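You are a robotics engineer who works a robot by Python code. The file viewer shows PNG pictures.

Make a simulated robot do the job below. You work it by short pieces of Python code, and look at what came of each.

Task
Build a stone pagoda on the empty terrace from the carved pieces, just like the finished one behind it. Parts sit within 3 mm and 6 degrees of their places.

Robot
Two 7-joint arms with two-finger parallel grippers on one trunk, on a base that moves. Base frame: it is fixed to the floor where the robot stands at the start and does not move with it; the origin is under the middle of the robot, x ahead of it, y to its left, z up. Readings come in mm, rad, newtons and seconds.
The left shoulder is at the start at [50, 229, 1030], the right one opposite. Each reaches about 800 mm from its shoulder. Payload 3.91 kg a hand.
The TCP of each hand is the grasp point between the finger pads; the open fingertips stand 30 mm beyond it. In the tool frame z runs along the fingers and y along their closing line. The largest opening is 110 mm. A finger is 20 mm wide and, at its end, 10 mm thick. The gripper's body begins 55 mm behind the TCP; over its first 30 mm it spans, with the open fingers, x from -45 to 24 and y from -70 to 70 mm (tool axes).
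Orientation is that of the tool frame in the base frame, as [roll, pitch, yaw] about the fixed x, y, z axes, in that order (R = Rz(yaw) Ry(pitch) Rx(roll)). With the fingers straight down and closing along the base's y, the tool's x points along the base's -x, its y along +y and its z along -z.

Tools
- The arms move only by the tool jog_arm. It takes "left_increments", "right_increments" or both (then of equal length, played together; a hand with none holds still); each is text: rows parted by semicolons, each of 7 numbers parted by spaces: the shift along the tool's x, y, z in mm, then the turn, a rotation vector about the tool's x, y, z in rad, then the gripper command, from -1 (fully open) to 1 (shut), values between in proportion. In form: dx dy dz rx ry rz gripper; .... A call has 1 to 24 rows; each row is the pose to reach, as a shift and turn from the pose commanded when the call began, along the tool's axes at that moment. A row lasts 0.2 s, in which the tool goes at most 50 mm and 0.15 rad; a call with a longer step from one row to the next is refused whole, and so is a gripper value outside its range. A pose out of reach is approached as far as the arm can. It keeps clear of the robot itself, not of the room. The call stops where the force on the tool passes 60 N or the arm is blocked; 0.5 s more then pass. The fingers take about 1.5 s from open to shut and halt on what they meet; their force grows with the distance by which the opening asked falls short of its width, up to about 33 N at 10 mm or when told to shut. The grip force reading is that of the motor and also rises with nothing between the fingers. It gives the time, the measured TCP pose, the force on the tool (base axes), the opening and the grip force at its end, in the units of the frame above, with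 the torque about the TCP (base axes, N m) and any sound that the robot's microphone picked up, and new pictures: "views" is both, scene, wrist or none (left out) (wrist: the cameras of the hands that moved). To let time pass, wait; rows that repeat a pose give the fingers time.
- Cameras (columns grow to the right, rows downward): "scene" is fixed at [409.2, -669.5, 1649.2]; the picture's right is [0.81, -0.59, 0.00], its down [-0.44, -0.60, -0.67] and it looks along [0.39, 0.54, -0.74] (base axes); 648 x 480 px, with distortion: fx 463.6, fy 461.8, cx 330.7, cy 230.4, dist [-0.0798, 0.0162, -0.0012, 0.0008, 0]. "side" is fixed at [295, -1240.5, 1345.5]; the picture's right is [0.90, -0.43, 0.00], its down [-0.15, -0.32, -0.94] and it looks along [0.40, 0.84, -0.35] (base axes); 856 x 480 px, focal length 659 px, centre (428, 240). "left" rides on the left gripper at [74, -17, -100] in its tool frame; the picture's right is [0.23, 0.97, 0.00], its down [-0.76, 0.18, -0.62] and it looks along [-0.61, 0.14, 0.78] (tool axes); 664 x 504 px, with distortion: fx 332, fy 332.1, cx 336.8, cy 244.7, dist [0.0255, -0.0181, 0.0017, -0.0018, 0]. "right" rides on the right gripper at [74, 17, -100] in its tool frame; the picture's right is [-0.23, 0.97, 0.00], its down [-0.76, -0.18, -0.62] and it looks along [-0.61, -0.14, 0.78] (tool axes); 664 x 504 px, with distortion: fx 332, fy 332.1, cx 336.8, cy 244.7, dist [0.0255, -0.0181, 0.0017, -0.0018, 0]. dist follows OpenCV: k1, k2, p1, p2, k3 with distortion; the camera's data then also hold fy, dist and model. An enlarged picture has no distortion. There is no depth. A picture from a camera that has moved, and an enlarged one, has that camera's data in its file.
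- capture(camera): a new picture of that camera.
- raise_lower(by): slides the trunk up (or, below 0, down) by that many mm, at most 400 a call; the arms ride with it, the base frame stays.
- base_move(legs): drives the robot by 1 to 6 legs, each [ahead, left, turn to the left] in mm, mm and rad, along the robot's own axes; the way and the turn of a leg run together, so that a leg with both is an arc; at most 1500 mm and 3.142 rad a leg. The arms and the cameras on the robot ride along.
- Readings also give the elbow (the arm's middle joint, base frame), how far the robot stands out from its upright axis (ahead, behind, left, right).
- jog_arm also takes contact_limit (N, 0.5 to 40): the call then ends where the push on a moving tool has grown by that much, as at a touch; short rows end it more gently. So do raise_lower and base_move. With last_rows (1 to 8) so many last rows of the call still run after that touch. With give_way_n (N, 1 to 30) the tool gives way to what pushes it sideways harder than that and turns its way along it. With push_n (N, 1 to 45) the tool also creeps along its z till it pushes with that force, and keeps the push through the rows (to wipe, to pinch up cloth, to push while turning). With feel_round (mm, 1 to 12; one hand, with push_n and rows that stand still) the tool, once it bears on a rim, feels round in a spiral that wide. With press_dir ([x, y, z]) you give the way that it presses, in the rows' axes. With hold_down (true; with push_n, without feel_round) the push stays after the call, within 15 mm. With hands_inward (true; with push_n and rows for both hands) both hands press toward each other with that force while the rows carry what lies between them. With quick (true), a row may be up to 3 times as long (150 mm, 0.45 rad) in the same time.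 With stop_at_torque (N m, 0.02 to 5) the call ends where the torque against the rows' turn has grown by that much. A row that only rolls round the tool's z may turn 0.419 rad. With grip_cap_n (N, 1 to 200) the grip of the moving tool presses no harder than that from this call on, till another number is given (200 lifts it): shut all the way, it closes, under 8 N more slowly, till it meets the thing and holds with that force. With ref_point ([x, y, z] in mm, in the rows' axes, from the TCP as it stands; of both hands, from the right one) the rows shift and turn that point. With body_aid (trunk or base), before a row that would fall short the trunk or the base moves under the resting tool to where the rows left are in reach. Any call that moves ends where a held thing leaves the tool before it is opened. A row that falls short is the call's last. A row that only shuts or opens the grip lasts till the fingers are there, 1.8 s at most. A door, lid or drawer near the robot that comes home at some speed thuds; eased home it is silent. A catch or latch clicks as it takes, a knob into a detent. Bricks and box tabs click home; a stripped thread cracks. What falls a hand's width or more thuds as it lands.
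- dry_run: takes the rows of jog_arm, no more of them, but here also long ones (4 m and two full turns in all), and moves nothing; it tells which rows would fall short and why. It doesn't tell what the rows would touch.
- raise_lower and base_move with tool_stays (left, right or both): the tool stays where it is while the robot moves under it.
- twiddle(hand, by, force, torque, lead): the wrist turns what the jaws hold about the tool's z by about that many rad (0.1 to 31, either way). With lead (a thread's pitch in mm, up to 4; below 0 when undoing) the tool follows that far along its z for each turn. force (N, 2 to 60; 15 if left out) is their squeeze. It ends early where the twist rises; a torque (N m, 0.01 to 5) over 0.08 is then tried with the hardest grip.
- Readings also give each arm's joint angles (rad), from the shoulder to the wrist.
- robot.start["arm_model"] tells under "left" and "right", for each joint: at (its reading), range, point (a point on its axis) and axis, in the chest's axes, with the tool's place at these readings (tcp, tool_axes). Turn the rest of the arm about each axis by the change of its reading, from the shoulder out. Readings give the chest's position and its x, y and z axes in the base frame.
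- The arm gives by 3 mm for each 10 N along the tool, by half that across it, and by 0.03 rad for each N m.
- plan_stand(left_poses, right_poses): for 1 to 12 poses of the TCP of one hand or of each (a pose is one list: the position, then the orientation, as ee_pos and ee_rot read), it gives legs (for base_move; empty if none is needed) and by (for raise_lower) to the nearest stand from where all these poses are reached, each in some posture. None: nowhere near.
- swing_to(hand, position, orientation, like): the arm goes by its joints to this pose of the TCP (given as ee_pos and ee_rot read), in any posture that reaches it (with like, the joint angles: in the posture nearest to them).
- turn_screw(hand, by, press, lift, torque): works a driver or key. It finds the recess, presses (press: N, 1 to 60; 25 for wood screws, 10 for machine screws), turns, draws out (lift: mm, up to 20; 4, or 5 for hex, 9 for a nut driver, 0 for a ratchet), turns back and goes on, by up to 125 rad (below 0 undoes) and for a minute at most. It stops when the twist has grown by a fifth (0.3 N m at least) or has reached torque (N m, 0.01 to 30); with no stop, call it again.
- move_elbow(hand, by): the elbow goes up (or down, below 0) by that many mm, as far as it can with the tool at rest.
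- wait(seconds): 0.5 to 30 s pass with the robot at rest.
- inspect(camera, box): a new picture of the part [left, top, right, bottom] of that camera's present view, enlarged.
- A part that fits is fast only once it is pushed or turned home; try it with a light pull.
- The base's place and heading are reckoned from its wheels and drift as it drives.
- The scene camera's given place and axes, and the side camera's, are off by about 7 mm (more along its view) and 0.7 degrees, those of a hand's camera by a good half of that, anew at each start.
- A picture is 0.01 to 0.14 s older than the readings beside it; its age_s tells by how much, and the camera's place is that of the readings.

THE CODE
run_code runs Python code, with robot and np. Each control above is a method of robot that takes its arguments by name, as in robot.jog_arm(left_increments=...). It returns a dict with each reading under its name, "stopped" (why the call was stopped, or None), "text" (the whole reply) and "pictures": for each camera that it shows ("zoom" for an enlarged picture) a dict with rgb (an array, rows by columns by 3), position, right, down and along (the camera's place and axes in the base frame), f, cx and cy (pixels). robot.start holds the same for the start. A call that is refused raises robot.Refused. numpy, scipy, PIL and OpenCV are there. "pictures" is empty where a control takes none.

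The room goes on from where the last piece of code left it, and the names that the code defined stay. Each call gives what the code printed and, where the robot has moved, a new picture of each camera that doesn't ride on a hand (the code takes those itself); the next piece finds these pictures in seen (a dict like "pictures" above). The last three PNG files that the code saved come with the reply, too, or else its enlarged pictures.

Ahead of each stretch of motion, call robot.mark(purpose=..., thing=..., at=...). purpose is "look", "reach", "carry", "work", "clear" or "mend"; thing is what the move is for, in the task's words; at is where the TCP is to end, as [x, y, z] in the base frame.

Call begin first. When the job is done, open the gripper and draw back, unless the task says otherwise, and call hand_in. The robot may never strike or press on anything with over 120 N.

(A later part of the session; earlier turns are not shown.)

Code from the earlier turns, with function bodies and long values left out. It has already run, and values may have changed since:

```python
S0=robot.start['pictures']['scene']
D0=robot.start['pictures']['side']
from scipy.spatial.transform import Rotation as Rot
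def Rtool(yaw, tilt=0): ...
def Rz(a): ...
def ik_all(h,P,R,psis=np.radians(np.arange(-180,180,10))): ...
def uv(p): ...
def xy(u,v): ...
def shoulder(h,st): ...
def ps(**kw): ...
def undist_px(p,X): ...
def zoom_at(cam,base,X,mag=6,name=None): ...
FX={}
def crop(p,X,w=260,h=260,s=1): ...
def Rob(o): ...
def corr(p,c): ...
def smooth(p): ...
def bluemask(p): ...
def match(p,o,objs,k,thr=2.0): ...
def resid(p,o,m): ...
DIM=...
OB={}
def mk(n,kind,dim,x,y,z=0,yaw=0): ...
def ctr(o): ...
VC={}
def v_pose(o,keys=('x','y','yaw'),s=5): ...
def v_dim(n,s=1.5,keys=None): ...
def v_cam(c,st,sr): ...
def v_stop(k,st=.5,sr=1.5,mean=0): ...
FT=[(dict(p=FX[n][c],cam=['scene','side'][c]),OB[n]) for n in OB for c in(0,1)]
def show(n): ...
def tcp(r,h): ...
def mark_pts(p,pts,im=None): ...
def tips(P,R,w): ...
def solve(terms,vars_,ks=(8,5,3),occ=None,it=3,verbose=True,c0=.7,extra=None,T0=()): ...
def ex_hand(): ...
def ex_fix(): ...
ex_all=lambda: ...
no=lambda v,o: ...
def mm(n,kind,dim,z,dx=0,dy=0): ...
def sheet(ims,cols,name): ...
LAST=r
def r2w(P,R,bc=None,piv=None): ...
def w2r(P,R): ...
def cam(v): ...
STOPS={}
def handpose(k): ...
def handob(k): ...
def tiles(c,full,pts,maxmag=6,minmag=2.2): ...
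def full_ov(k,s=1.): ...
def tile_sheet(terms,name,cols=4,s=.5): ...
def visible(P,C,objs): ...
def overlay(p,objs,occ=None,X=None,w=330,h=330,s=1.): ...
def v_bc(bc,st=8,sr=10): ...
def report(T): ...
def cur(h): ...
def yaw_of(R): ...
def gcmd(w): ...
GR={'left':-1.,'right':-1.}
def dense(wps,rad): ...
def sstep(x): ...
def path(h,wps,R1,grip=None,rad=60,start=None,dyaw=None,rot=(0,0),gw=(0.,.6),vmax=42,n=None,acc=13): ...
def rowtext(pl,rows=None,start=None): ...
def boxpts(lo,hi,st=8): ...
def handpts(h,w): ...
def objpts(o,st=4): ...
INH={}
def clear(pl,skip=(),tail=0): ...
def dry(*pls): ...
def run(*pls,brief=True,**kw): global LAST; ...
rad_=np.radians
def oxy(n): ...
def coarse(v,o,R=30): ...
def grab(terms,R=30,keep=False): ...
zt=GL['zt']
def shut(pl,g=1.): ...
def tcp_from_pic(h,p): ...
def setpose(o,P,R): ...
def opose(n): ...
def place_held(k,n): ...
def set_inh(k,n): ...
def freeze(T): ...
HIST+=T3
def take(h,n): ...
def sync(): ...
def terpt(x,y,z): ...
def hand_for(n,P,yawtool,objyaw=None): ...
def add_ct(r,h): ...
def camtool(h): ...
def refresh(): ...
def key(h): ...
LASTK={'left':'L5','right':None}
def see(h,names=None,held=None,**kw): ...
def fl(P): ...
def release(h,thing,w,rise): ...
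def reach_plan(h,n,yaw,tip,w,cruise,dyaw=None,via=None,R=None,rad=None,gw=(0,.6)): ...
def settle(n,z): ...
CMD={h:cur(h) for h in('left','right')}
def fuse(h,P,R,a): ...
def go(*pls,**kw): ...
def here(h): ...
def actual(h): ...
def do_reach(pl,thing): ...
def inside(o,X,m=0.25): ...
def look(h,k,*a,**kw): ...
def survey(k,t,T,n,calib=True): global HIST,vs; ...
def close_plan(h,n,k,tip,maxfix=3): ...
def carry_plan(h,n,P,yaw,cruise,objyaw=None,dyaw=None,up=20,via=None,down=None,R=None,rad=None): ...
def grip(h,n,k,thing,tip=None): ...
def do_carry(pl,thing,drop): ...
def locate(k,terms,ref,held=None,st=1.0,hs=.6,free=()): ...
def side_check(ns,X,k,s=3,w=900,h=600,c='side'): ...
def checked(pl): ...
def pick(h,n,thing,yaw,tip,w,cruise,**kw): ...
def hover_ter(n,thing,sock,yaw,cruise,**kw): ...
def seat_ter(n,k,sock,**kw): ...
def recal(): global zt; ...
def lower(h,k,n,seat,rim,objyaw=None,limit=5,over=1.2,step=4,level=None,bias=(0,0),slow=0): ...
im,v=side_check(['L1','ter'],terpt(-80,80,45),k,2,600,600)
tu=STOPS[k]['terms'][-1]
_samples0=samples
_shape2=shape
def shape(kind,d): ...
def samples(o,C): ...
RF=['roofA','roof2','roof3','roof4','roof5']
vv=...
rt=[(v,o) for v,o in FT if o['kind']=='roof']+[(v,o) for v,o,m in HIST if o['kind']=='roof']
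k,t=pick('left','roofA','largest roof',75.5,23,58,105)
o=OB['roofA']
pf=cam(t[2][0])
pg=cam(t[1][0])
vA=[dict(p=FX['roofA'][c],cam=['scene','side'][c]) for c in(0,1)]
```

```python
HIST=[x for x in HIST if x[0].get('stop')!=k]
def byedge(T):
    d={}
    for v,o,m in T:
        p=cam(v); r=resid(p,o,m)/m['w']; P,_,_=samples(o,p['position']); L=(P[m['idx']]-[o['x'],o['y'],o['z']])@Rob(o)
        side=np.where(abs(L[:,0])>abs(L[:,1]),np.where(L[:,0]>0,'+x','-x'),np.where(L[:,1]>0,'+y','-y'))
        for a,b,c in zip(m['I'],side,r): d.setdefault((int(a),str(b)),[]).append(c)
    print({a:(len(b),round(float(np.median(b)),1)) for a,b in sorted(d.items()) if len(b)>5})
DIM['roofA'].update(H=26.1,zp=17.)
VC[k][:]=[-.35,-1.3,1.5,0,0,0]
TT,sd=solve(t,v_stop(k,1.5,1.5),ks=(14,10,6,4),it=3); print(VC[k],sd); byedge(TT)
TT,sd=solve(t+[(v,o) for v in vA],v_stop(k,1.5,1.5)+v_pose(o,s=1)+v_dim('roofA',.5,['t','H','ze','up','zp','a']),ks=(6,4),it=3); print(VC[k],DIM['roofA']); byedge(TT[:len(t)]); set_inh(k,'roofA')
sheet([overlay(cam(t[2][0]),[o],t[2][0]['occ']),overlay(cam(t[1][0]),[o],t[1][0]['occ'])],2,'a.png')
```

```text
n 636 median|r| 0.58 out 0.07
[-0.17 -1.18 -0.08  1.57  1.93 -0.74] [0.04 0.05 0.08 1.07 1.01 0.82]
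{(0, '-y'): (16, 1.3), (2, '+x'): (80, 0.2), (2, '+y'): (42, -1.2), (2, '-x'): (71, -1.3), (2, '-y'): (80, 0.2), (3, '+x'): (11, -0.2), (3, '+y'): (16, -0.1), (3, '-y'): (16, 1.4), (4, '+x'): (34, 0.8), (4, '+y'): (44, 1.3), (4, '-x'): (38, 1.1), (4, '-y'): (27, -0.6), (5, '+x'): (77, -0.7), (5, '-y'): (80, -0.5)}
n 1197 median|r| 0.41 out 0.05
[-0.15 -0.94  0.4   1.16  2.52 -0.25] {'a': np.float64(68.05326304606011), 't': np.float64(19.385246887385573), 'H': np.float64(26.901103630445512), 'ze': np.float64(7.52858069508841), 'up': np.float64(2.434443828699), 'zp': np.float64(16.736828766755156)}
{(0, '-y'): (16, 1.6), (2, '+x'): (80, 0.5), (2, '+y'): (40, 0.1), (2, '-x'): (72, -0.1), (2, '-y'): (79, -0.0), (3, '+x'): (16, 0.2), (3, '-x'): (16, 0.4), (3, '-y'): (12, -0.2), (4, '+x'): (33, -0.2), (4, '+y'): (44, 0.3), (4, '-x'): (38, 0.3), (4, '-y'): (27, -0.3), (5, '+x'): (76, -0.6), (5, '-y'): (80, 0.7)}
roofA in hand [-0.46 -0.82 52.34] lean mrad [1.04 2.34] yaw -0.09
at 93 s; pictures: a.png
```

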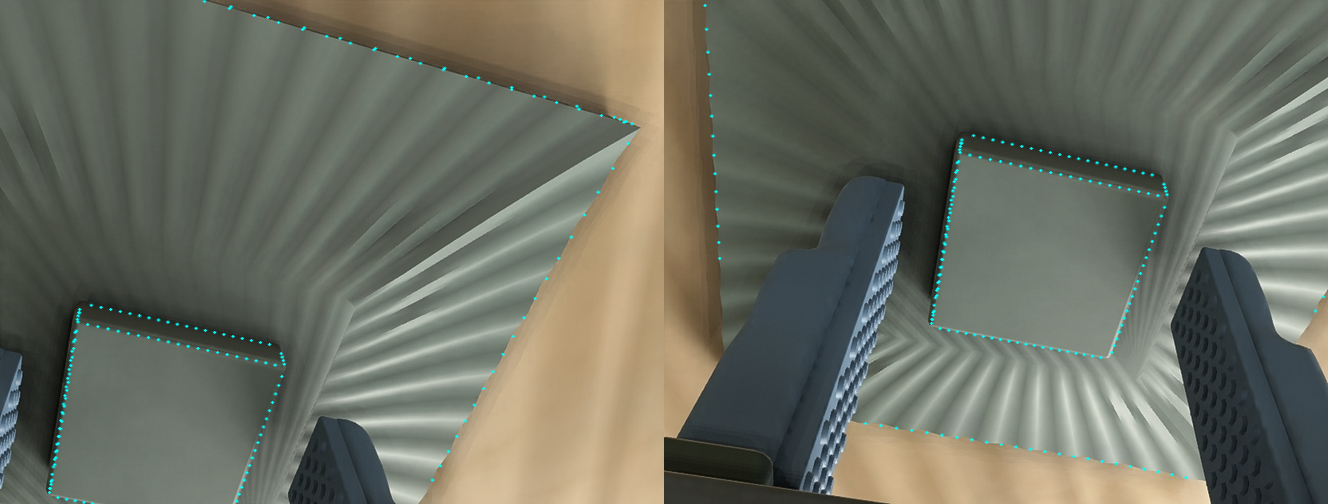

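```python
_shape3=shape
def shape(kind,d):
    E,S=_shape3(kind,d)
    if kind=='roof':
        E[2]=('sq',d['tt'],d['H']); E[3]=('vert',d['t']-.3,d['zp']+.5,d['H']-1.5)
        S[2]=('box',d['t'],0,d['t'],d['H']-1.6); S[3]=('box',d['t']-.4,d['H']-1.6,d['tt']-.3,d['H']-.2)
    return E,S
for n in RF: DIM[n].update(H=26.,zp=17.,tt=DIM[n]['t']-(0.2 if n=='roofA' else .7),t=DIM[n]['t']+(.6 if n=='roofA' else .2))
vv=v_stop(k,1.5,1.5)
for n in RF: vv+=v_dim(n,.5,['t','tt','a','ze','up'])+v_dim(n,.1,['H','zp'])+v_pose(OB[n],s=.3)
TT,sd=solve(t+rt,vv,ks=(4,3),it=2); byedge(TT[:len(t)]); set_inh(k,'roofA')
for n in RF: print(n,{a:round(float(b),2) for a,b in DIM[n].items()})
HIST+=TT[:len(t)]
# the placed parts, from the fixed cameras
TV=[dict(p=zoom_at(c,B,terpt(x,y,55),6),cam=c) for c,B in(('scene',S0),('side',D0)) for x,y in((-50,45),(-50,-50),(44,44),(44,-44))]
pn=['p1','p2','p3','p4','L1','L2','urn']; vv=[]
for n in pn: vv+=v_pose(OB[n],('x','y','z'),1)
solve([(v,OB[n]) for v in TV for n in pn],vv,ks=(4,3),it=2)
def inter(n): o=OB[n]; return Rz(-OB['ter']['yaw'])@(opose(n)[0]-terpt(0,0,0))
for n in pn: print(n,inter(n))
r=grip('left','roofA',k,'largest roof',tip=18.4)
k,t=see('left',['roofA'],held='roofA'); sheet([full_ov(k)],1,'a.png')
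```

```text
n 4932 median|r| 0.33 out 0.08
{(0, '-y'): (16, 1.7), (2, '+x'): (80, 0.1), (2, '+y'): (42, -0.0), (2, '-x'): (71, -0.3), (2, '-y'): (79, -0.3), (3, '+x'): (16, -2.8), (3, '-x'): (16, -1.3), (4, '+x'): (33, -0.7), (4, '+y'): (44, 0.2), (4, '-x'): (38, 0.4), (4, '-y'): (27, -0.1), (5, '+x'): (80, 1.5), (5, '-y'): (80, -0.1)}
roofA in hand [-0.35 -0.82 52.23] lean mrad [1.94 1.42] yaw -0.11
roofA {'a': 67.98, 't': 19.88, 'H': 25.84, 'ze': 7.53, 'up': 2.37, 'zp': 16.89, 'tt': 19.28}
roof2 {'a': 59.96, 't': 16.89, 'H': 25.91, 'ze': 7.67, 'up': 2.26, 'zp': 16.99, 'tt': 16.23}
roof3 {'a': 51.88, 't': 13.81, 'H': 26.01, 'ze': 7.8, 'up': 2.29, 'zp': 17.0, 'tt': 13.74}
roof4 {'a': 43.95, 't': 10.86, 'H': 25.87, 'ze': 7.67, 'up': 2.34, 'zp': 16.95, 'tt': 10.03}
roof5 {'a': 35.95, 't': 7.86, 'H': 25.78, 'ze': 7.48, 'up': 2.46, 'zp': 16.95, 'tt': 7.13}
n 4323 median|r| 0.21 out 0.04
p1 [-43.57  44.51  11.83]
p2 [-43.41 -44.49  11.8 ]
p3 [43.62 43.59 11.92]
p4 [ 43.85 -43.56  11.84]
L1 [-79.89  80.56  11.72]
L2 [-79.82 -79.6   11.66]
urn [ 0.34  0.38 11.85]
line-up [ 0.   -0.8   3.83] 0
left t 94.0 stop None at [664.41 394.15 829.74] err [-0.04 -1.1   0.21] mrad [-1.07  0.52  2.24] F [-0.3, 0.4, 0.3] w 39.7 grip 33.0 q [1.475, 1.777, -1.538, 1.307, -1.534, 1.52, -2.293] elbow [409.1, 235.7, 1034.1] chest z 1030.2
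["left joints allow a turn about the tool's z of: [0.698, -5.236]"]
   vs tracked aim [-0.04 -1.1   0.21] [-1.07  0.52  2.24]
at 94 s; pictures: scene, side, a.png
```

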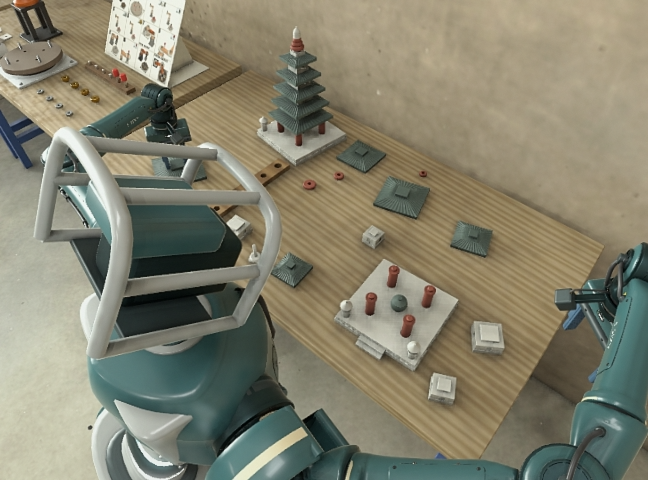

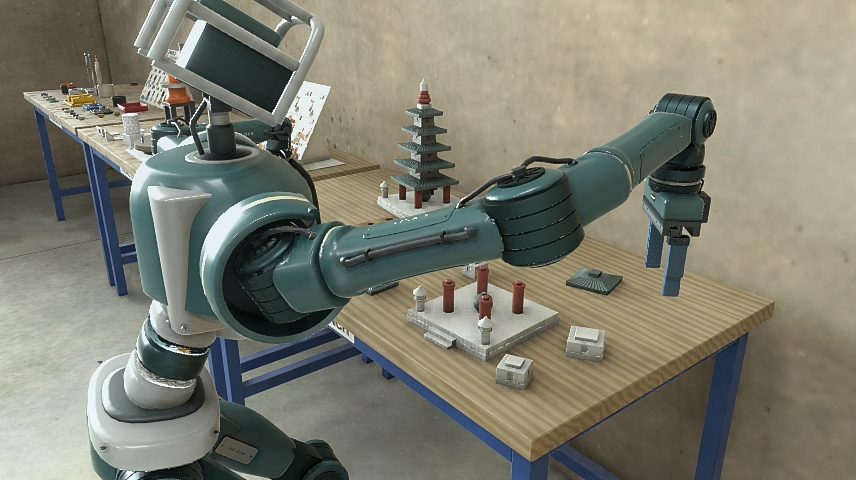

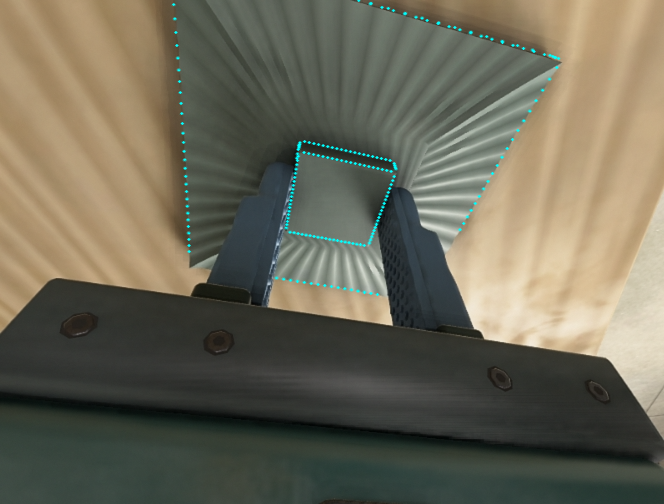

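```python
def fit_held(k,t,n,hs=.5,keys=('x','y','yaw','rx','ry'),ks=(12,8,5,3)):
    place_held(k,n); o=OB[n]; tu=[x for x in t if x[0]['name']==n]
    TU,sd=solve(tu,v_pose(o,keys,2)+v_pose(o,('z',),hs),ks=ks,it=2); set_inh(k,n); return TU
TU=fit_held(k,t,'roofA'); byedge(TU)
def carry_plan(h,n,P,yaw,cruise,objyaw=None,dyaw=None,up=20,via=None,down=None,R=None,rad=None,vmax=45,acc=14,rot=None):
    S=here(h); Pt,Rt=hand_for(n,P,rad_(yaw),objyaw); off=Pt[2]-P[2]; zc=zt+cruise+off
    wps=[np.r_[S[0][:2],zc]]+list(via or [])+[np.r_[Pt[:2],zc],Pt]
    rr=[(max(zc-S[0][2]-up,5),90)]+[(60,60)]*len(via or [])+[(100,down or max(zc-Pt[2]-6,5))]
    pl=path(h,wps,Rt,start=S,rad=rad or rr,dyaw=dyaw,rot=rot or (up+5,12),vmax=vmax,acc=acc); clear(pl); return pl
TY=OB['ter']['yaw']; print(np.degrees(TY))
pl=checked(carry_plan('left','roofA',terpt(0.1,0,82+6),np.degrees(TY),112,objyaw=TY,up=15))
assert len(pl['rows'])<=24
r=do_carry(pl,'largest roof',12); print(r['left_wrist_torque'])
k,t=see('left',held='roofA'); print([v['name'] for v,o in t]); TU=fit_held(k,t,'roofA'); byedge(TU)
sheet([full_ov(k)],1,'a.png')
i1,v1=side_check(['roofA','p1','p2','p3','p4'],terpt(0,0,80),k,1.2,800,560); i2,v2=side_check(['roofA','p1','p2','p3','p4'],terpt(0,0,80),k,1,600,560,'scene')
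sheet([i1,i2],2,'b.png')
```

```text
n 519 median|r| 0.4 out 0.11
roofA in hand [-0.84  0.23 48.64] lean mrad [2.29 4.73] yaw -0.3
{(0, '-y'): (17, 2.0), (2, '+x'): (26, -0.2), (2, '+y'): (40, 0.1), (2, '-x'): (68, -0.6), (2, '-y'): (80, -0.3), (3, '+x'): (6, 0.3), (3, '-y'): (24, -1.5), (4, '+x'): (46, 0.1), (4, '+y'): (32, 0.4), (4, '-x'): (39, 0.0), (4, '-y'): (29, -0.0), (5, '+x'): (28, -2.6), (5, '-y'): (80, -0.1)}
16.76336249260551
left 22 rows; near: {'held-p3': (6.9, 21), 'held-p1': (7.0, 21), 'held-p2': (7.0, 21), 'held-p4': (7.0, 21), 'held-table': (7.7, 0), 'held-L2': (24.3, 21), 'held-L1': (24.7, 21), 'fing-table': (26.7, 0), 'held-urn': (30.3, 21), 'fing-p2': (39.2, 21), 'fing-p1': (39.4, 21), 'fing-p4': (39.8, 21), 'fing-p3': (40.1, 21)}
left t 98.8 stop None at [ 845.14 -330.83  917.81] err [-0.71 -2.01  0.32] mrad [5.95 1.12 2.11] F [-0.9, -0.3, -6.2] w 39.7 grip 33.3 q [1.656, 0.124, -1.449, 1.456, -1.496, 1.721, -1.501] elbow [760.8, -51.6, 1062.8] chest z 1035.1
["left joints allow a turn about the tool's z of: [1.396, -4.538]"]
   vs tracked aim [-0.73 -1.94  0.28] [5.95 1.12 2.11]
[-0.02, -0.01, 0.01]
['ter', 'ter', 'L1', 'st1', 'roofA', 'roofA', 'roofA', 'roofA', 'roof5']
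n 496 median|r| 0.32 out 0.17
roofA in hand [-0.85  0.27 48.59] lean mrad [-3.74  5.82] yaw -0.29
{(0, '-y'): (17, 0.4), (2, '+x'): (45, -0.1), (2, '+y'): (40, 0.7), (2, '-x'): (24, -0.2), (2, '-y'): (80, 0.3), (3, '+x'): (16, 1.8), (3, '-x'): (16, -0.1), (4, '+x'): (46, 0.1), (4, '+y'): (32, -0.3), (4, '-x'): (39, 0.1), (4, '-y'): (29, -2.0), (5, '+x'): (28, -2.9), (5, '-y'): (80, 0.0)}
at 99 s; pictures: scene, side, a.png, b.png
```

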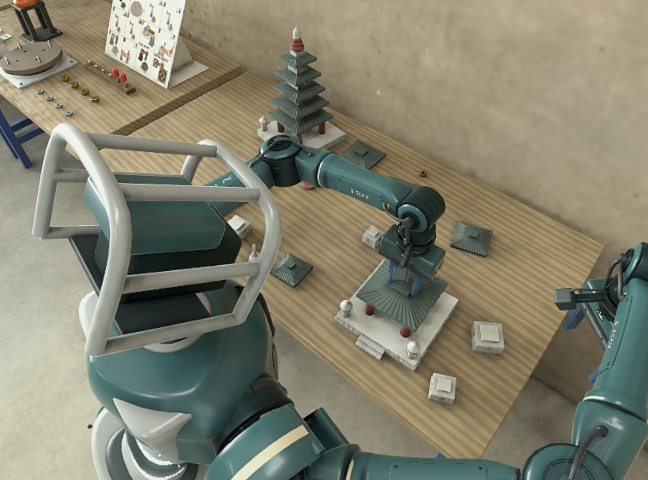

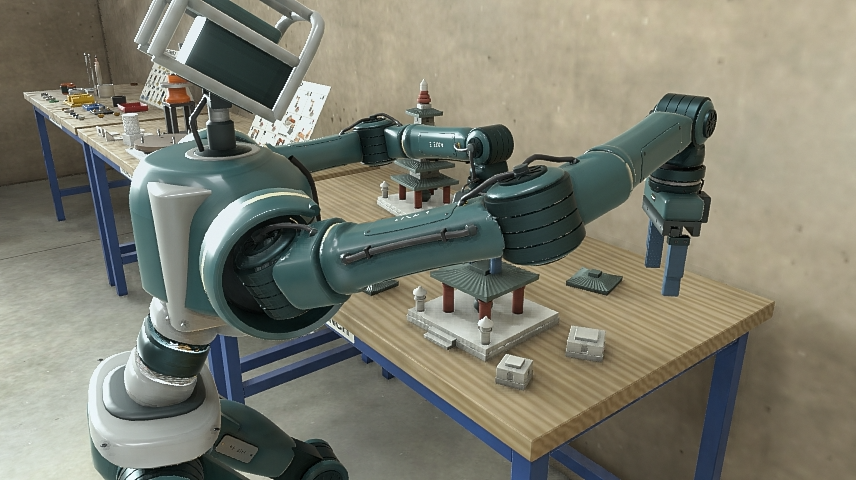

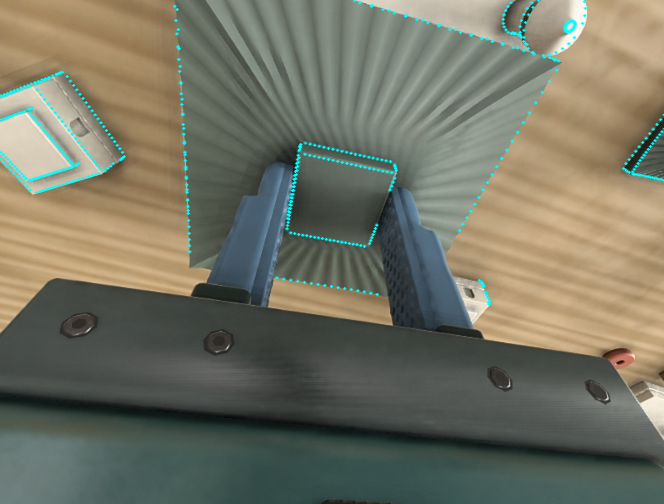

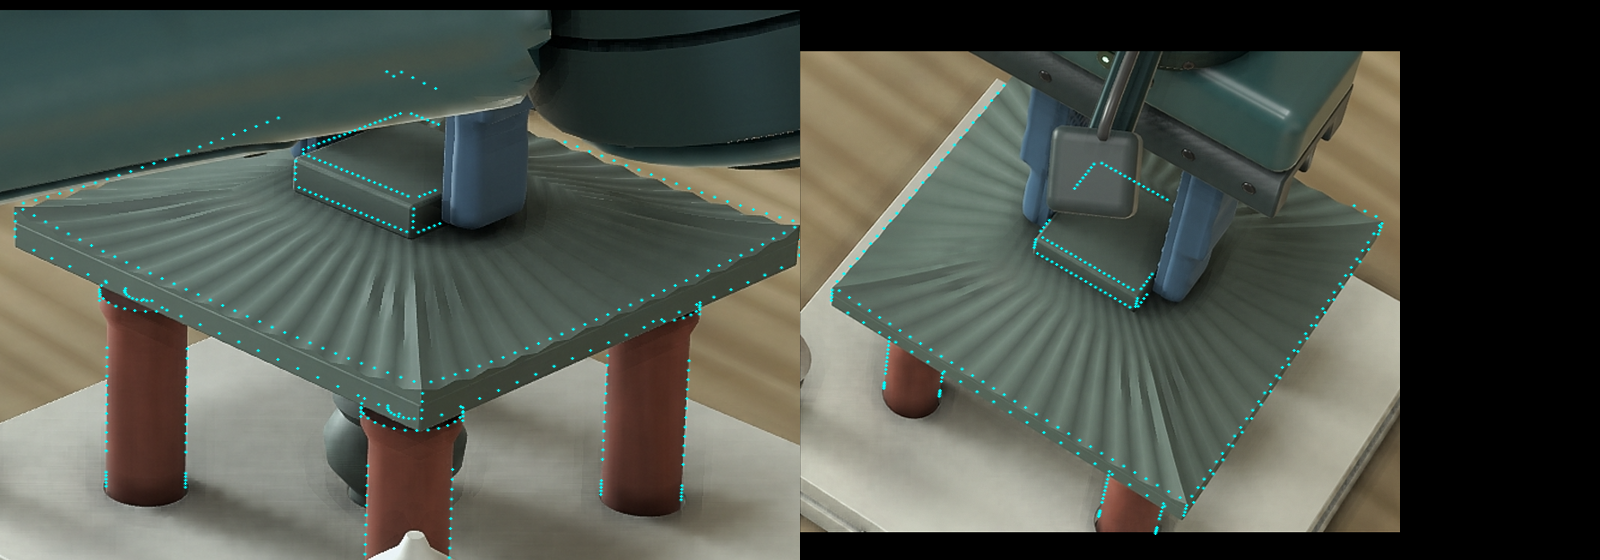

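```python
def yawerr(o,ref): return (o['yaw']-ref+np.pi/4)%(np.pi/2)-np.pi/4
def rel(n,P,ref): o=OB[n]; return np.r_[opose(n)[0]-P,1000*o.get('rx',0),1000*o.get('ry',0),1000*yawerr(o,ref)]
stat=[x for x in t if x[0]['name']!='roofA']; Ts=grab(stat,R=20)
solve([],v_stop(k,.8,1.2),ks=(3,),T0=Ts,it=4,c0=2); solve(stat,v_stop(k,.8,1.2),ks=(4,3)); print(VC[k]); place_held(k,'roofA')
print('hand cam',rel('roofA',terpt(0.1,0,82),TY))
o=OB['roofA']; v1['okfn']=lambda P:P[:,2]<zt+100
v2b=dict(p=zoom_at('scene',S0,terpt(0,0,85),4.5),cam='scene',occ=v2['occ'])
TU,sd=solve([(v1,o),(v2b,o)],v_pose(o,('x','y','z','yaw','rx','ry'),2),ks=(8,5,3)); print('fixed',rel('roofA',terpt(0.1,0,82),TY),sd); byedge(TU[:1]); byedge(TU[1:])
sheet([overlay(cam(v1),[o],v1['occ']),overlay(cam(v2b),[o],v1['occ'])],2,'a.png')
```

```text
ter [0.87 0.39 0.58 0.05]; L1 [0.47 0.14 0.84 0.  ]; st1 [ 0.12  0.03  1.33 -0.25]; roof5 [ 0.64  1.1   0.02 -0.28]; 
n 310 median|r| 0.4 out 0.08
n 308 median|r| 0.36 out 0.06
[-0.43 -0.04 -1.    0.37  0.23  0.73]
hand cam [-0.26 -1.71  5.6   1.07  8.12  2.36]
n 461 median|r| 0.37 out 0.14
fixed [-0.31 -1.93  5.41  6.63  3.98  1.09] [0.13 0.11 0.09 0.   0.   0.  ]
{(0, '+x'): (20, 0.2), (0, '-y'): (20, 0.3), (2, '+y'): (7, 0.5), (2, '-x'): (20, 0.0), (2, '-y'): (20, -0.0), (4, '+x'): (33, -0.0), (4, '+y'): (20, -0.0), (4, '-x'): (17, -0.3), (4, '-y'): (32, -0.9), (5, '+x'): (6, 0.3), (5, '-y'): (20, -0.3)}
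{(0, '+x'): (20, -0.0), (0, '-y'): (20, 0.8), (2, '+y'): (10, -0.1), (2, '-x'): (11, -0.6), (2, '-y'): (20, -1.8), (4, '+x'): (33, -0.4), (4, '-x'): (27, -0.1), (4, '-y'): (29, 0.5), (5, '-y'): (19, 0.2)}
at 99 s; pictures: a.png
```

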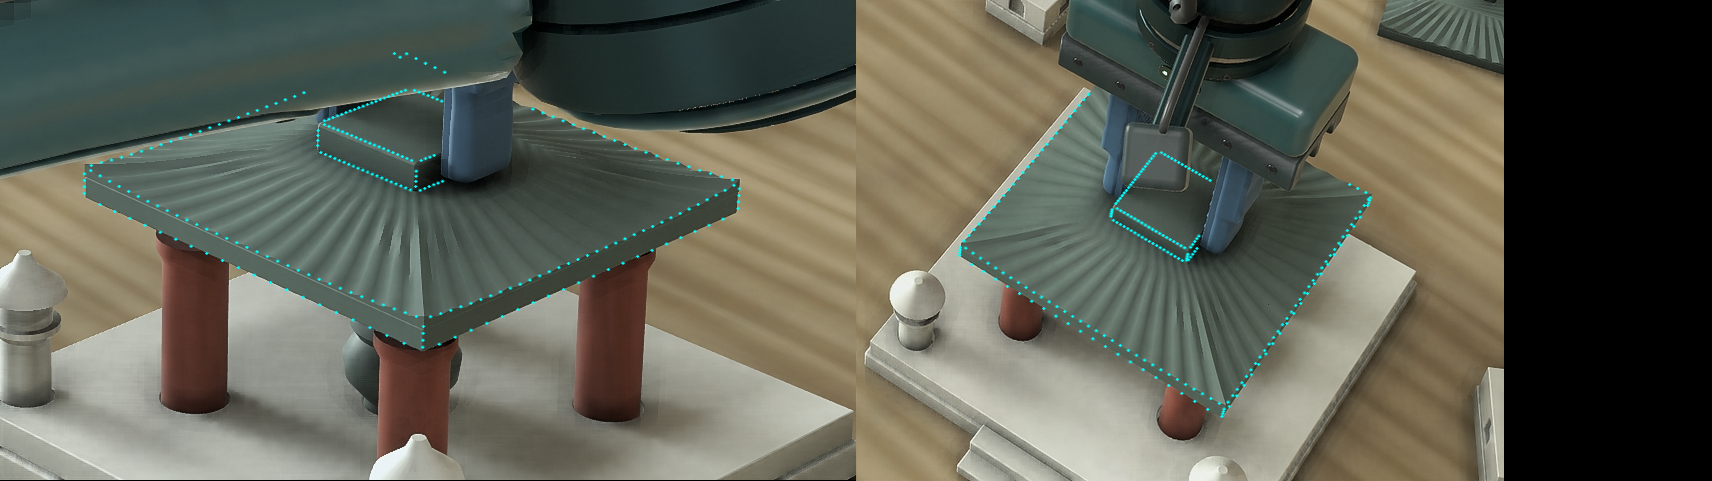

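```python
o['x']+=.02; o['y']+=.08; set_inh(k,'roofA')
r=lower('left',k,'roofA',terpt(0.1,0,76),6,limit=8,over=2.0,step=2.5,bias=(-.1,-.25))
k,t=see('left',['roofA'],held='roofA')
def fixed_views(X,k=None,ms=4.5):
    occ=list(OB.values())+([handob(k)] if k else [])
    return [dict(p=zoom_at('side',D0,X,6),cam='side',occ=occ),dict(p=zoom_at('scene',S0,X,ms),cam='scene',occ=occ)]
fv=fixed_views(terpt(0,0,75),k)
TU,sd=solve([(v,o) for v in fv],v_pose(o,('x','y','z','yaw','rx','ry'),2),ks=(8,5,3)); print('fixed',rel('roofA',terpt(0.1,0,76),TY),sd)
sheet([overlay(cam(v),[o],v['occ']) for v in fv],2,'a.png')
```

```text
roofA in hand [-0.78  0.14 48.77] lean mrad [1.85 1.74] yaw -0.36
shift [  0.19   1.6  -11.41] turn mrad [0. 0. 0.]
left t 100.2 stop None at [ 844.94 -327.33  905.21] err [-0.97  1.83  1.59] mrad [-0.16 -1.18 -0.12] F [-0.9, -0.1, -4.4] w 39.7 grip 33.3 q [1.639, 0.136, -1.461, 1.475, -1.511, 1.702, -1.499] elbow [760.3, -48.9, 1056.9] chest z 1035.2
["left joints allow a turn about the tool's z of: [1.396, -4.538]"]
   vs tracked aim [-0.93  0.57  1.02] [1.96 1.15 1.48]
n 457 median|r| 0.33 out 0.11
fixed [0.23 0.88 0.14 4.92 3.26 1.01] [0.12 0.11 0.09 0.   0.   0.  ]
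at 100 s; pictures: scene, side, a.png
```

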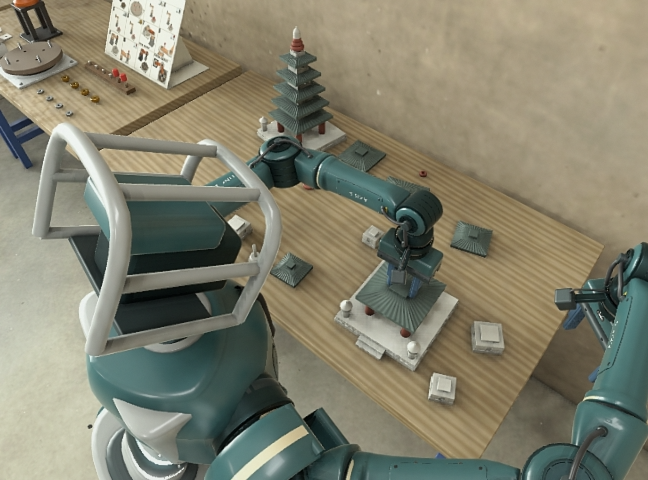

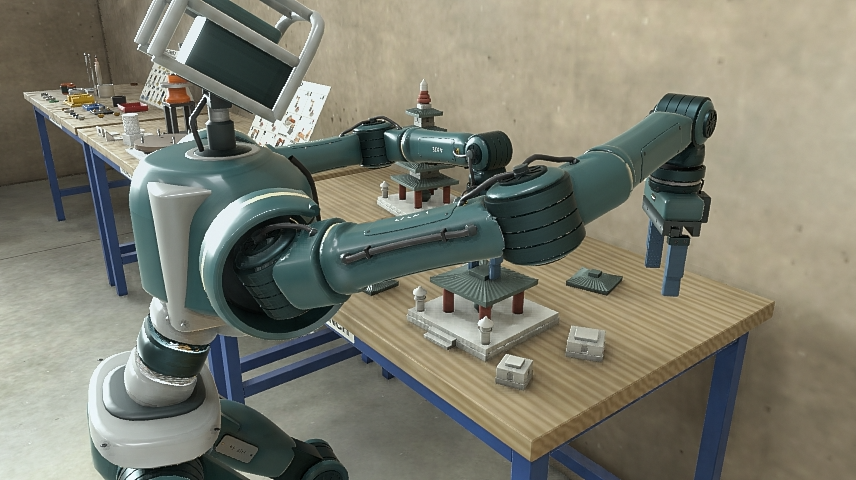

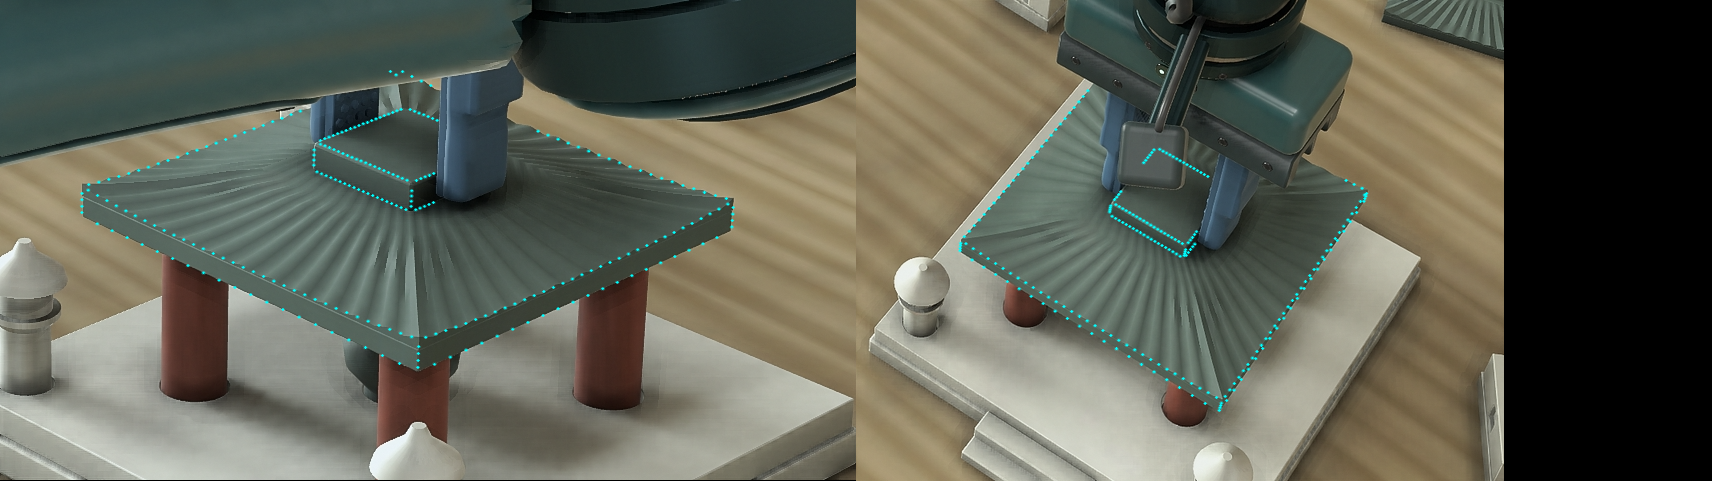

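```python
release('left','largest roof',58,30); settle('roofA',zt+76)
def both(fa,fb):
    a,b=fa(None),fb(None); n=max(len(a['rows']),len(b['rows'])); a,b=fa(n),fb(n); clear(a); clear(b)
    r=robot.dry_run(**{p['h']+'_increments':rowtext(p) for p in(a,b)}); assert r['text'].startswith('every row is in reach'),r['text']
    print('hands apart',min(np.linalg.norm((x[0]-y[0])[:2]) for x,y in zip(a['rows'],b['rows'])).round()); return a,b
CMD['right']=cur('right')
tg=np.r_[oxy('st1'),zt+19+30]
fR=lambda n:path('right',[tg+[0,0,95],tg],Rtool(OB['st1']['yaw']-np.pi/2),grip=gcmd(78),start=here('right'),rad=[(110,70)],rot=(0,60),n=n)
fL=lambda n:path('left',[here('left')[0]+[0,40,25],[803,131,zt+165]],Rtool(rad_(50)),grip=gcmd(52),start=here('left'),rad=40,rot=(30,0),gw=(.3,.8),n=n)
a,b=both(fR,fL)
robot.mark(purpose='reach',thing='largest storey',at=fl(tg)); go(a,b)
fv=fixed_views(terpt(0,0,75)); o=OB['roofA']
k,t=see('right'); print([v['name'] for v,o in t]); T=grab(t)
sheet([full_ov(k)],1,'a.png'); tile_sheet(t,'b.png',3,.66)
```

```text
left t 102.0 stop None at [ 846.73 -326.94  934.11] err [ 0.86  0.97 -0.08] mrad [-1.2   1.22  2.49] F [0.4, -0.5, -0.2] w 57.7 grip 0.0 q [1.682, 0.129, -1.428, 1.45, -1.475, 1.745, -1.508] elbow [759.9, -49.7, 1074.1] chest z 1035.1
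["left joints allow a turn about the tool's z of: [1.396, -4.538]"]
   vs tracked aim [ 0.86  0.97 -0.12] [-1.2   1.22  2.49]
right 15 rows; near: {'fing-st1': (10.5, 12), 'fing-table': (19.0, 14)}
left 15 rows; near: {'fing-roofA': (25.5, 0)}
hands apart 330.0
right t 105.5 stop None at [ 950.18 -488.77  829.2 ] err [ 0.47  2.53 -0.64] mrad [ 3.67 -9.17  2.99] F [-0.1, 0.8, 0.7] w 77.7 grip 0.0 q [1.775, 0.565, -1.941, 1.367, -1.347, 1.351, -1.628] elbow [721.9, -678.5, 1082.5] chest z 1031.8
left t 105.5 stop None at [802.72 132.7  944.21] err [-0.28  1.7  -1.63] mrad [-0.52 -4.36 -3.75] F [0.2, -0.3, -0.5] w 52.3 grip 0.0 q [1.73, 1.36, -1.428, 1.77, -1.477, 1.854, -1.848] elbow [536.2, 226.8, 1047.6] chest z 1031.8
["left joints allow a turn about the tool's z of: [1.047, -4.712]", "right joints allow a turn about the tool's z of: [4.712, -1.396]"]
   vs tracked aim [ 0.47  2.53 -0.64] [ 3.67 -9.17  2.99]
   vs tracked aim [-0.2   1.28 -1.7 ] [-0.52 -4.36 -3.75]
['st1', 'st3']
st1 [-0.7   0.03  1.58 -0.21]; st3 [-1.35 -0.76  0.05 -0.01];
at 105 s; pictures: scene, side, a.png, b.png
```

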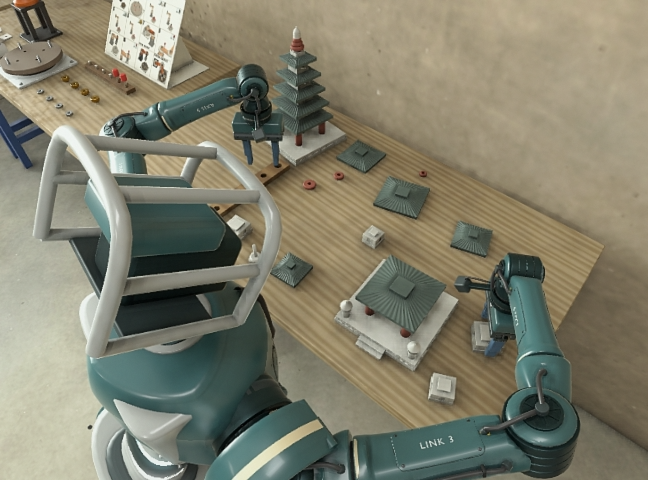

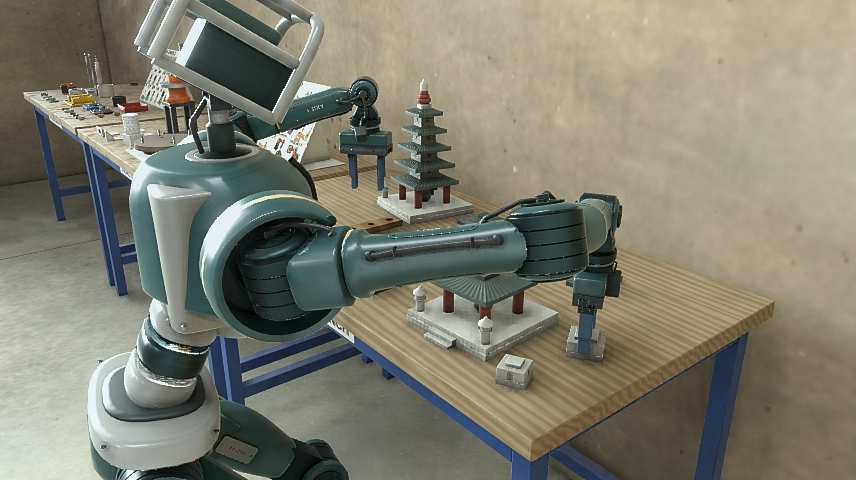

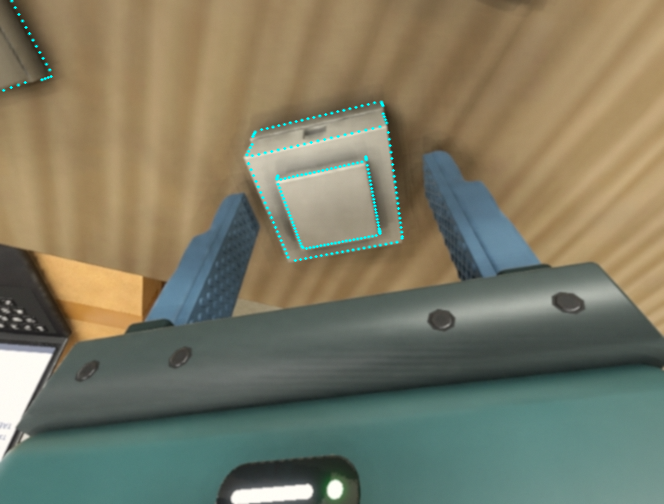

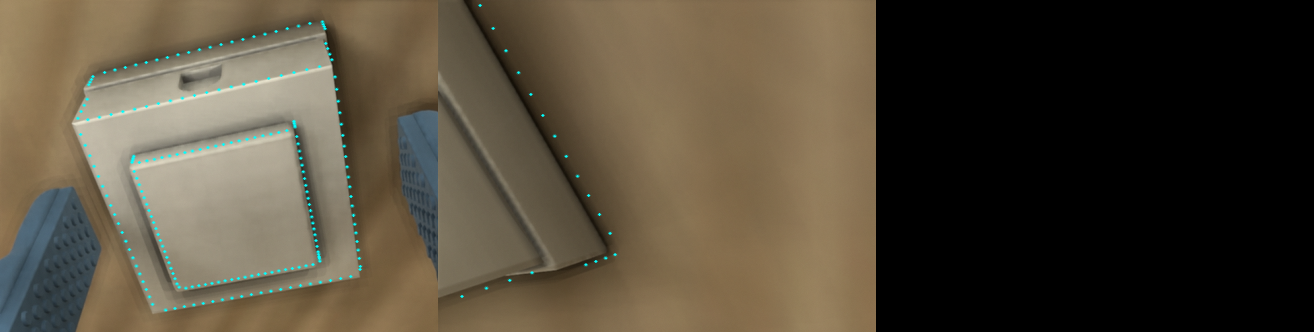

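```python
o=OB['roofA']; fv[0]['okfn']=lambda P:(P[:,2]<zt+86)&(((P-terpt(0,0,0))@D0['along'])<-10)
TU,sd=solve([(v,o) for v in fv],v_pose(o,('x','y','z','yaw'),1),ks=(6,4,3)); print('roofA',rel('roofA',terpt(0,0,76),TY),sd)
survey(k,t,T,'st1'); recal(); set_inh(k,'st1')
grip('right','st1',k,'largest storey',tip=12)
k,t=see('right',['st1'],held='st1'); TU=fit_held(k,t,'st1',keys=('x','y','yaw')); byedge(TU)
def top_of(n,dz=0,pull=0.3):
    """seat on part n, drawn a little toward the terrace's axis"""
    p=opose(n)[0]; d=terpt(0,0,0)[:2]-p[:2]; L=np.linalg.norm(d); d=d*min(1,pull/max(L,1e-6)); return np.r_[p[:2]+d,zt+dz]
seat=top_of('roofA',93.2); print(seat-terpt(0,0,0))
pl=checked(carry_plan('right','st1',seat+[0,0,9+6],np.degrees(TY)-90,128,objyaw=TY,up=60,rad=[(45,70),(70,14)],rot=(15,12)))
r=do_carry(pl,'largest storey',15)
k,t=see('right',held='st1'); print([v['name'] for v,o in t]); sheet([full_ov(k)],1,'a.png')
```

```text
n 508 median|r| 0.33 out 0.1
roofA [ 0.15  0.7  -0.04  0.    0.    2.52] [0.09 0.09 0.08 0.  ]
n 225 median|r| 0.23 out 0.0
stop [ 0.57 -0.08 -1.58  0.15  0.08  0.07]
st1 in hand [-2.23 -3.44 49.97] lean mrad [-3.68  7.75] yaw -0.24
n 14112 median|r| 0.29 out 0.1
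9 {'scene': array([-1.78, -3.38,  0.14, -5.33,  9.41,  3.89]), 'side': array([ 3.79, -1.  , -4.79, -3.56,  1.19,  1.6 ]), 'left': array([ 0.18, -0.61,  3.04, -7.27, -3.9 ,  4.27]), 'right': array([ 0.34,  3.37, -0.05,  2.73, -0.24, -3.43])} {'zt': np.float64(781.0141845572357), 'rec': np.float64(0.9991442310502705), 'fx': np.float64(9.693495141270013), 'fz': np.float64(29.607086330425982)} BC [-2.07  3.83 -0.11  0.54 -0.29  1.86]
stop rms [0.49 0.63 0.62 0.65 0.77 0.71]
st1 in hand [-2.26 -3.41 50.05] lean mrad [-3.35  7.48] yaw -0.18
line-up [-2.3  -3.32  8.05] 0
right t 106.8 stop None at [ 948.89 -492.77  822.33] err [-0.44  1.23  0.88] mrad [ 0.73 -5.99  2.02] F [0.2, -0.4, 0.4] w 56.3 grip 32.9 q [1.763, 0.578, -1.944, 1.374, -1.36, 1.335, -1.63] elbow [719.4, -682.2, 1074.8] chest z 1031.8
["right joints allow a turn about the tool's z of: [4.712, -1.396]"]
   vs tracked aim [-0.44  1.23  0.88] [ 0.73 -5.99  2.02]
n 192 median|r| 0.32 out 0.01
st1 in hand [-0.34 -0.89 41.98] lean mrad [-3.35  7.48] yaw -0.02
{(0, '+x'): (14, 0.6), (0, '+y'): (20, -0.0), (0, '-x'): (10, 0.2), (0, '-y'): (20, 0.6), (2, '+y'): (20, 0.0), (4, '+x'): (20, -0.4), (4, '+y'): (20, 0.1), (4, '-x'): (20, -0.3), (4, '-y'): (20, -0.9)}
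[ 0.06  0.46 93.2 ]
right 11 rows; near: {'held-table': (6.0, 0), 'held-roofA': (6.8, 10), 'fing-table': (17.7, 0), 'fing-roofA': (20.4, 10), 'held-p3': (30.6, 10), 'held-p4': (31.0, 10), 'held-p1': (31.2, 10), 'held-p2': (31.4, 10)}
right t 109.3 stop None at [ 848.75 -326.11  933.3 ] err [1.91 1.06 2.1 ] mrad [0.62 0.67 2.15] F [0.7, -1.2, -2.7] w 56.3 grip 32.6 q [2.032, 0.3, -1.873, 1.614, -1.143, 1.408, -0.649] elbow [729.0, -604.0, 1163.7] chest z 1033.6
["right joints allow a turn about the tool's z of: [4.014, -2.443]"]
   vs tracked aim [1.91 1.06 2.1 ] [0.62 0.67 2.15]
['ter', 'ter', 'L1', 'st1', 'st3', 'roofA', 'roofA', 'roofA', 'roofA']
at 109 s; pictures: scene, side, a.png
```

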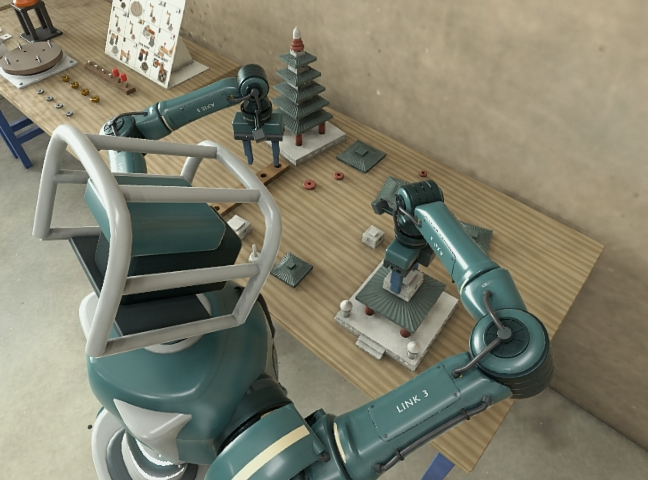

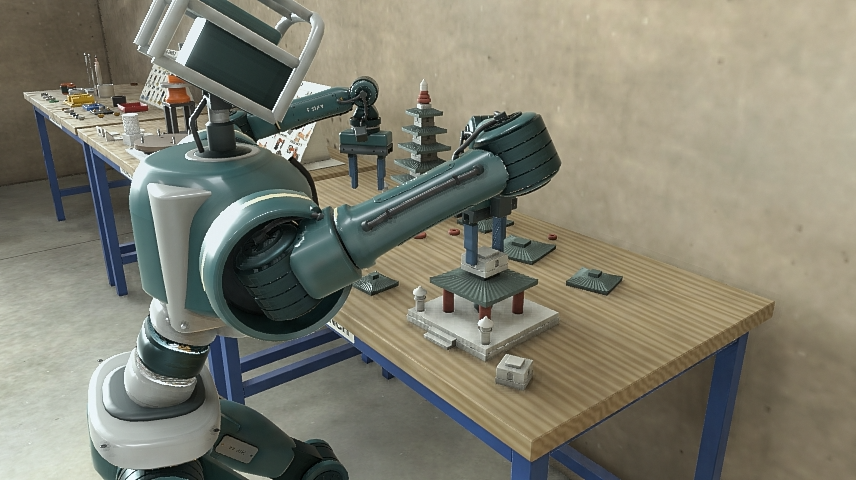

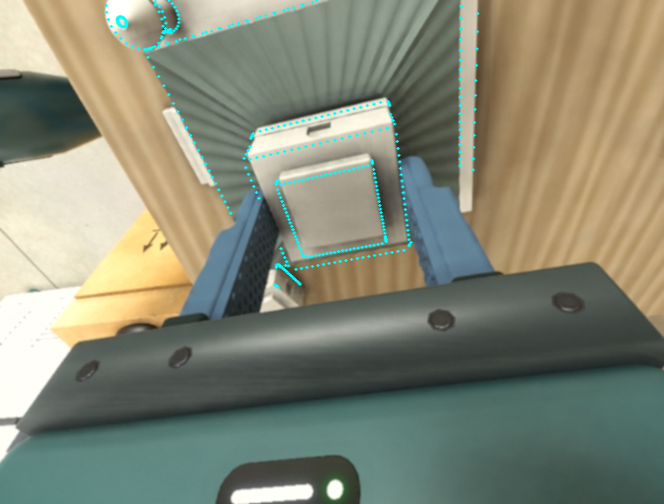

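```python
o=OB['st1']; tu=[x for x in t if x[0]['name']=='st1']; tb=[x for x in t if x[0]['name'] in('roofA','L1','ter')]
Ts=grab(tb,R=20); solve([],v_stop(k,.8,1.2),ks=(3,),T0=Ts,it=4,c0=2); solve(tb,v_stop(k,.8,1.2),ks=(5,3)); print(VC[k]); place_held(k,'st1')
grab(tu,R=40,keep=True); TU,sd=solve(tu,v_pose(o,('x','y','z','yaw','rx','ry'),2),ks=(14,10,6,3)); byedge(TU); set_inh(k,'st1')
print('hand cam',rel('st1',seat+[0,0,9],OB['roofA']['yaw']))
fv=fixed_views(terpt(0,0,115),k,6)
sheet([overlay(cam(tu[0][0]),[o],tu[0][0]['occ']),overlay(cam(fv[0]),[o,OB['roofA']],fv[0]['occ'],ctr(o),664,504,2),overlay(cam(fv[1]),[o,OB['roofA']],fv[1]['occ'],ctr(o),664,504,1.6)],2,'a.png')
```

```text
ter [-0.25 -0.04  0.22  0.11]; L1 [-0.49 -1.3  -0.22  0.  ]; roofA [-0.1  -0.99  0.04  0.1 ]; 
n 263 median|r| 0.52 out 0.06
n 270 median|r| 0.51 out 0.04
[ 0.12  1.03 -0.2  -0.46 -0.09 -2.21]
st1 [ 1.1   1.39 -1.71  0.02]; 
n 186 median|r| 0.31 out 0.16
{(0, '+x'): (10, 0.9), (0, '+y'): (20, -0.1), (0, '-x'): (10, 0.5), (0, '-y'): (20, -0.3), (2, '+y'): (20, -0.2), (4, '+x'): (19, -0.1), (4, '+y'): (20, 2.9), (4, '-x'): (20, -0.0), (4, '-y'): (20, 0.3)}
st1 in hand [-0.62 -0.94 48.38] lean mrad [-13.14   6.81] yaw -0.07
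hand cam [ 1.63  2.54  0.6   9.46  0.9  -3.18]
at 109 s; pictures: a.png
```

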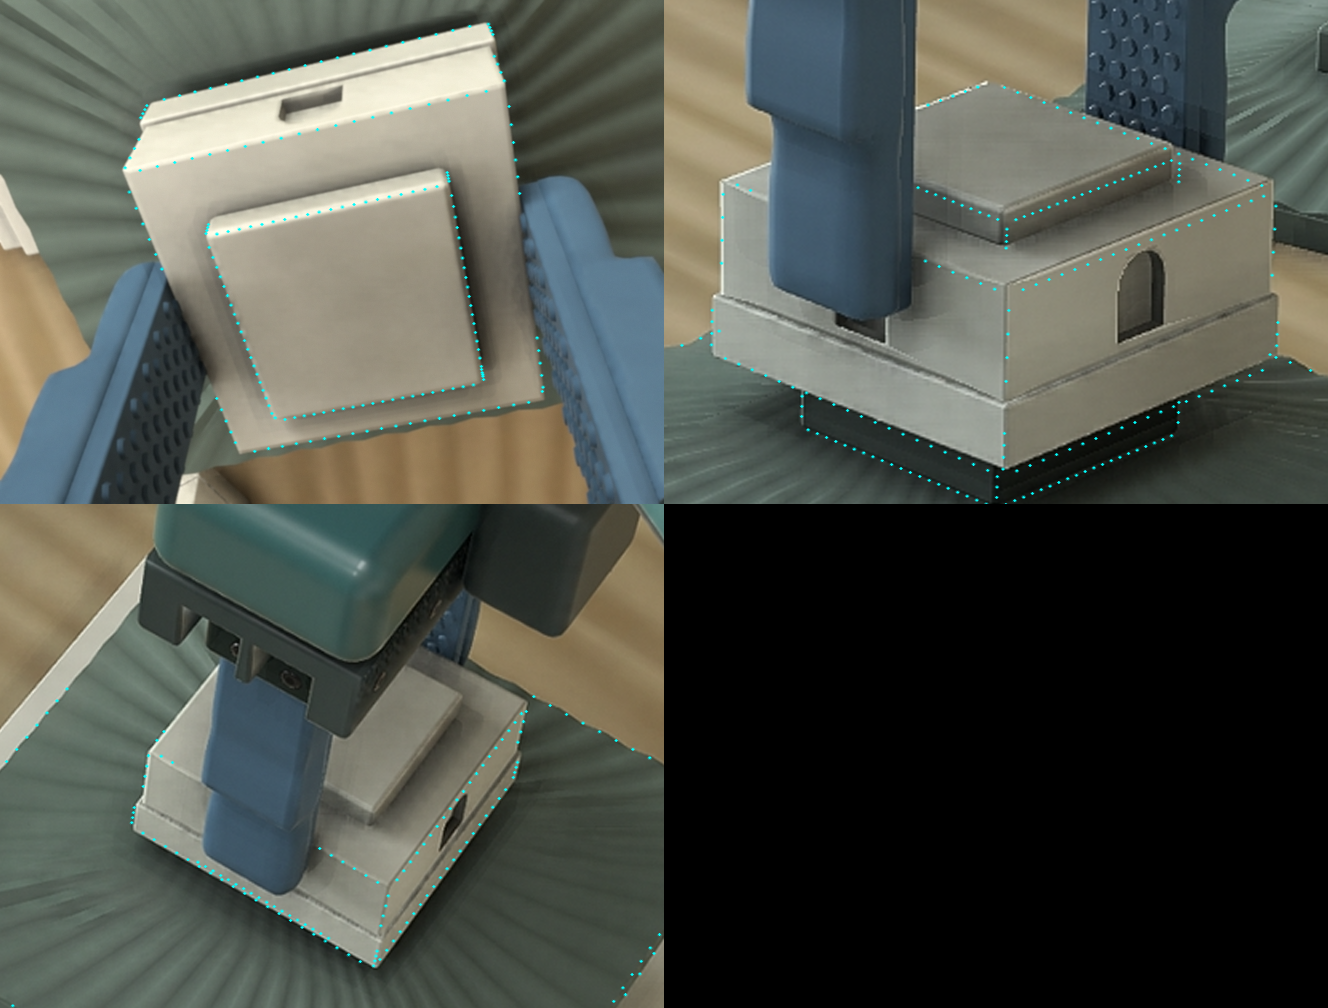

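```python
ks_=list(STOPS)[-3:]; print(ks_)
sheet([STOPS[q]['full']['rgb'][60:320,180:500].repeat(2,0).repeat(2,1) for q in ks_]+[LAST['pictures']['right']['rgb'][60:320,180:500].repeat(2,0).repeat(2,1)],2,'a.png')
o['z']+=1.3
TU,sd=solve([(v,o) for v in fv],v_pose(o,('x','y','z','yaw','rx','ry'),2),ks=(8,5,3)); print('fixed',rel('st1',seat+[0,0,9],OB['roofA']['yaw']),sd); set_inh(k,'st1')
sheet([overlay(cam(tu[0][0]),[o],tu[0][0]['occ']),overlay(cam(fv[0]),[o,OB['roofA']],fv[0]['occ'],ctr(o),664,504,2)],2,'b.png')
```

```text
['R28', 'R29', 'R30']
n 243 median|r| 0.23 out 0.03
fixed [  1.26   1.56   1.66 -14.29 -16.03  -4.42] [0.13 0.11 0.1  0.   0.   0.  ]
st1 in hand [-1.46 -1.57 47.32] lean mrad [14.49 -2.54] yaw -0.14
at 109 s; pictures: a.png, b.png
```

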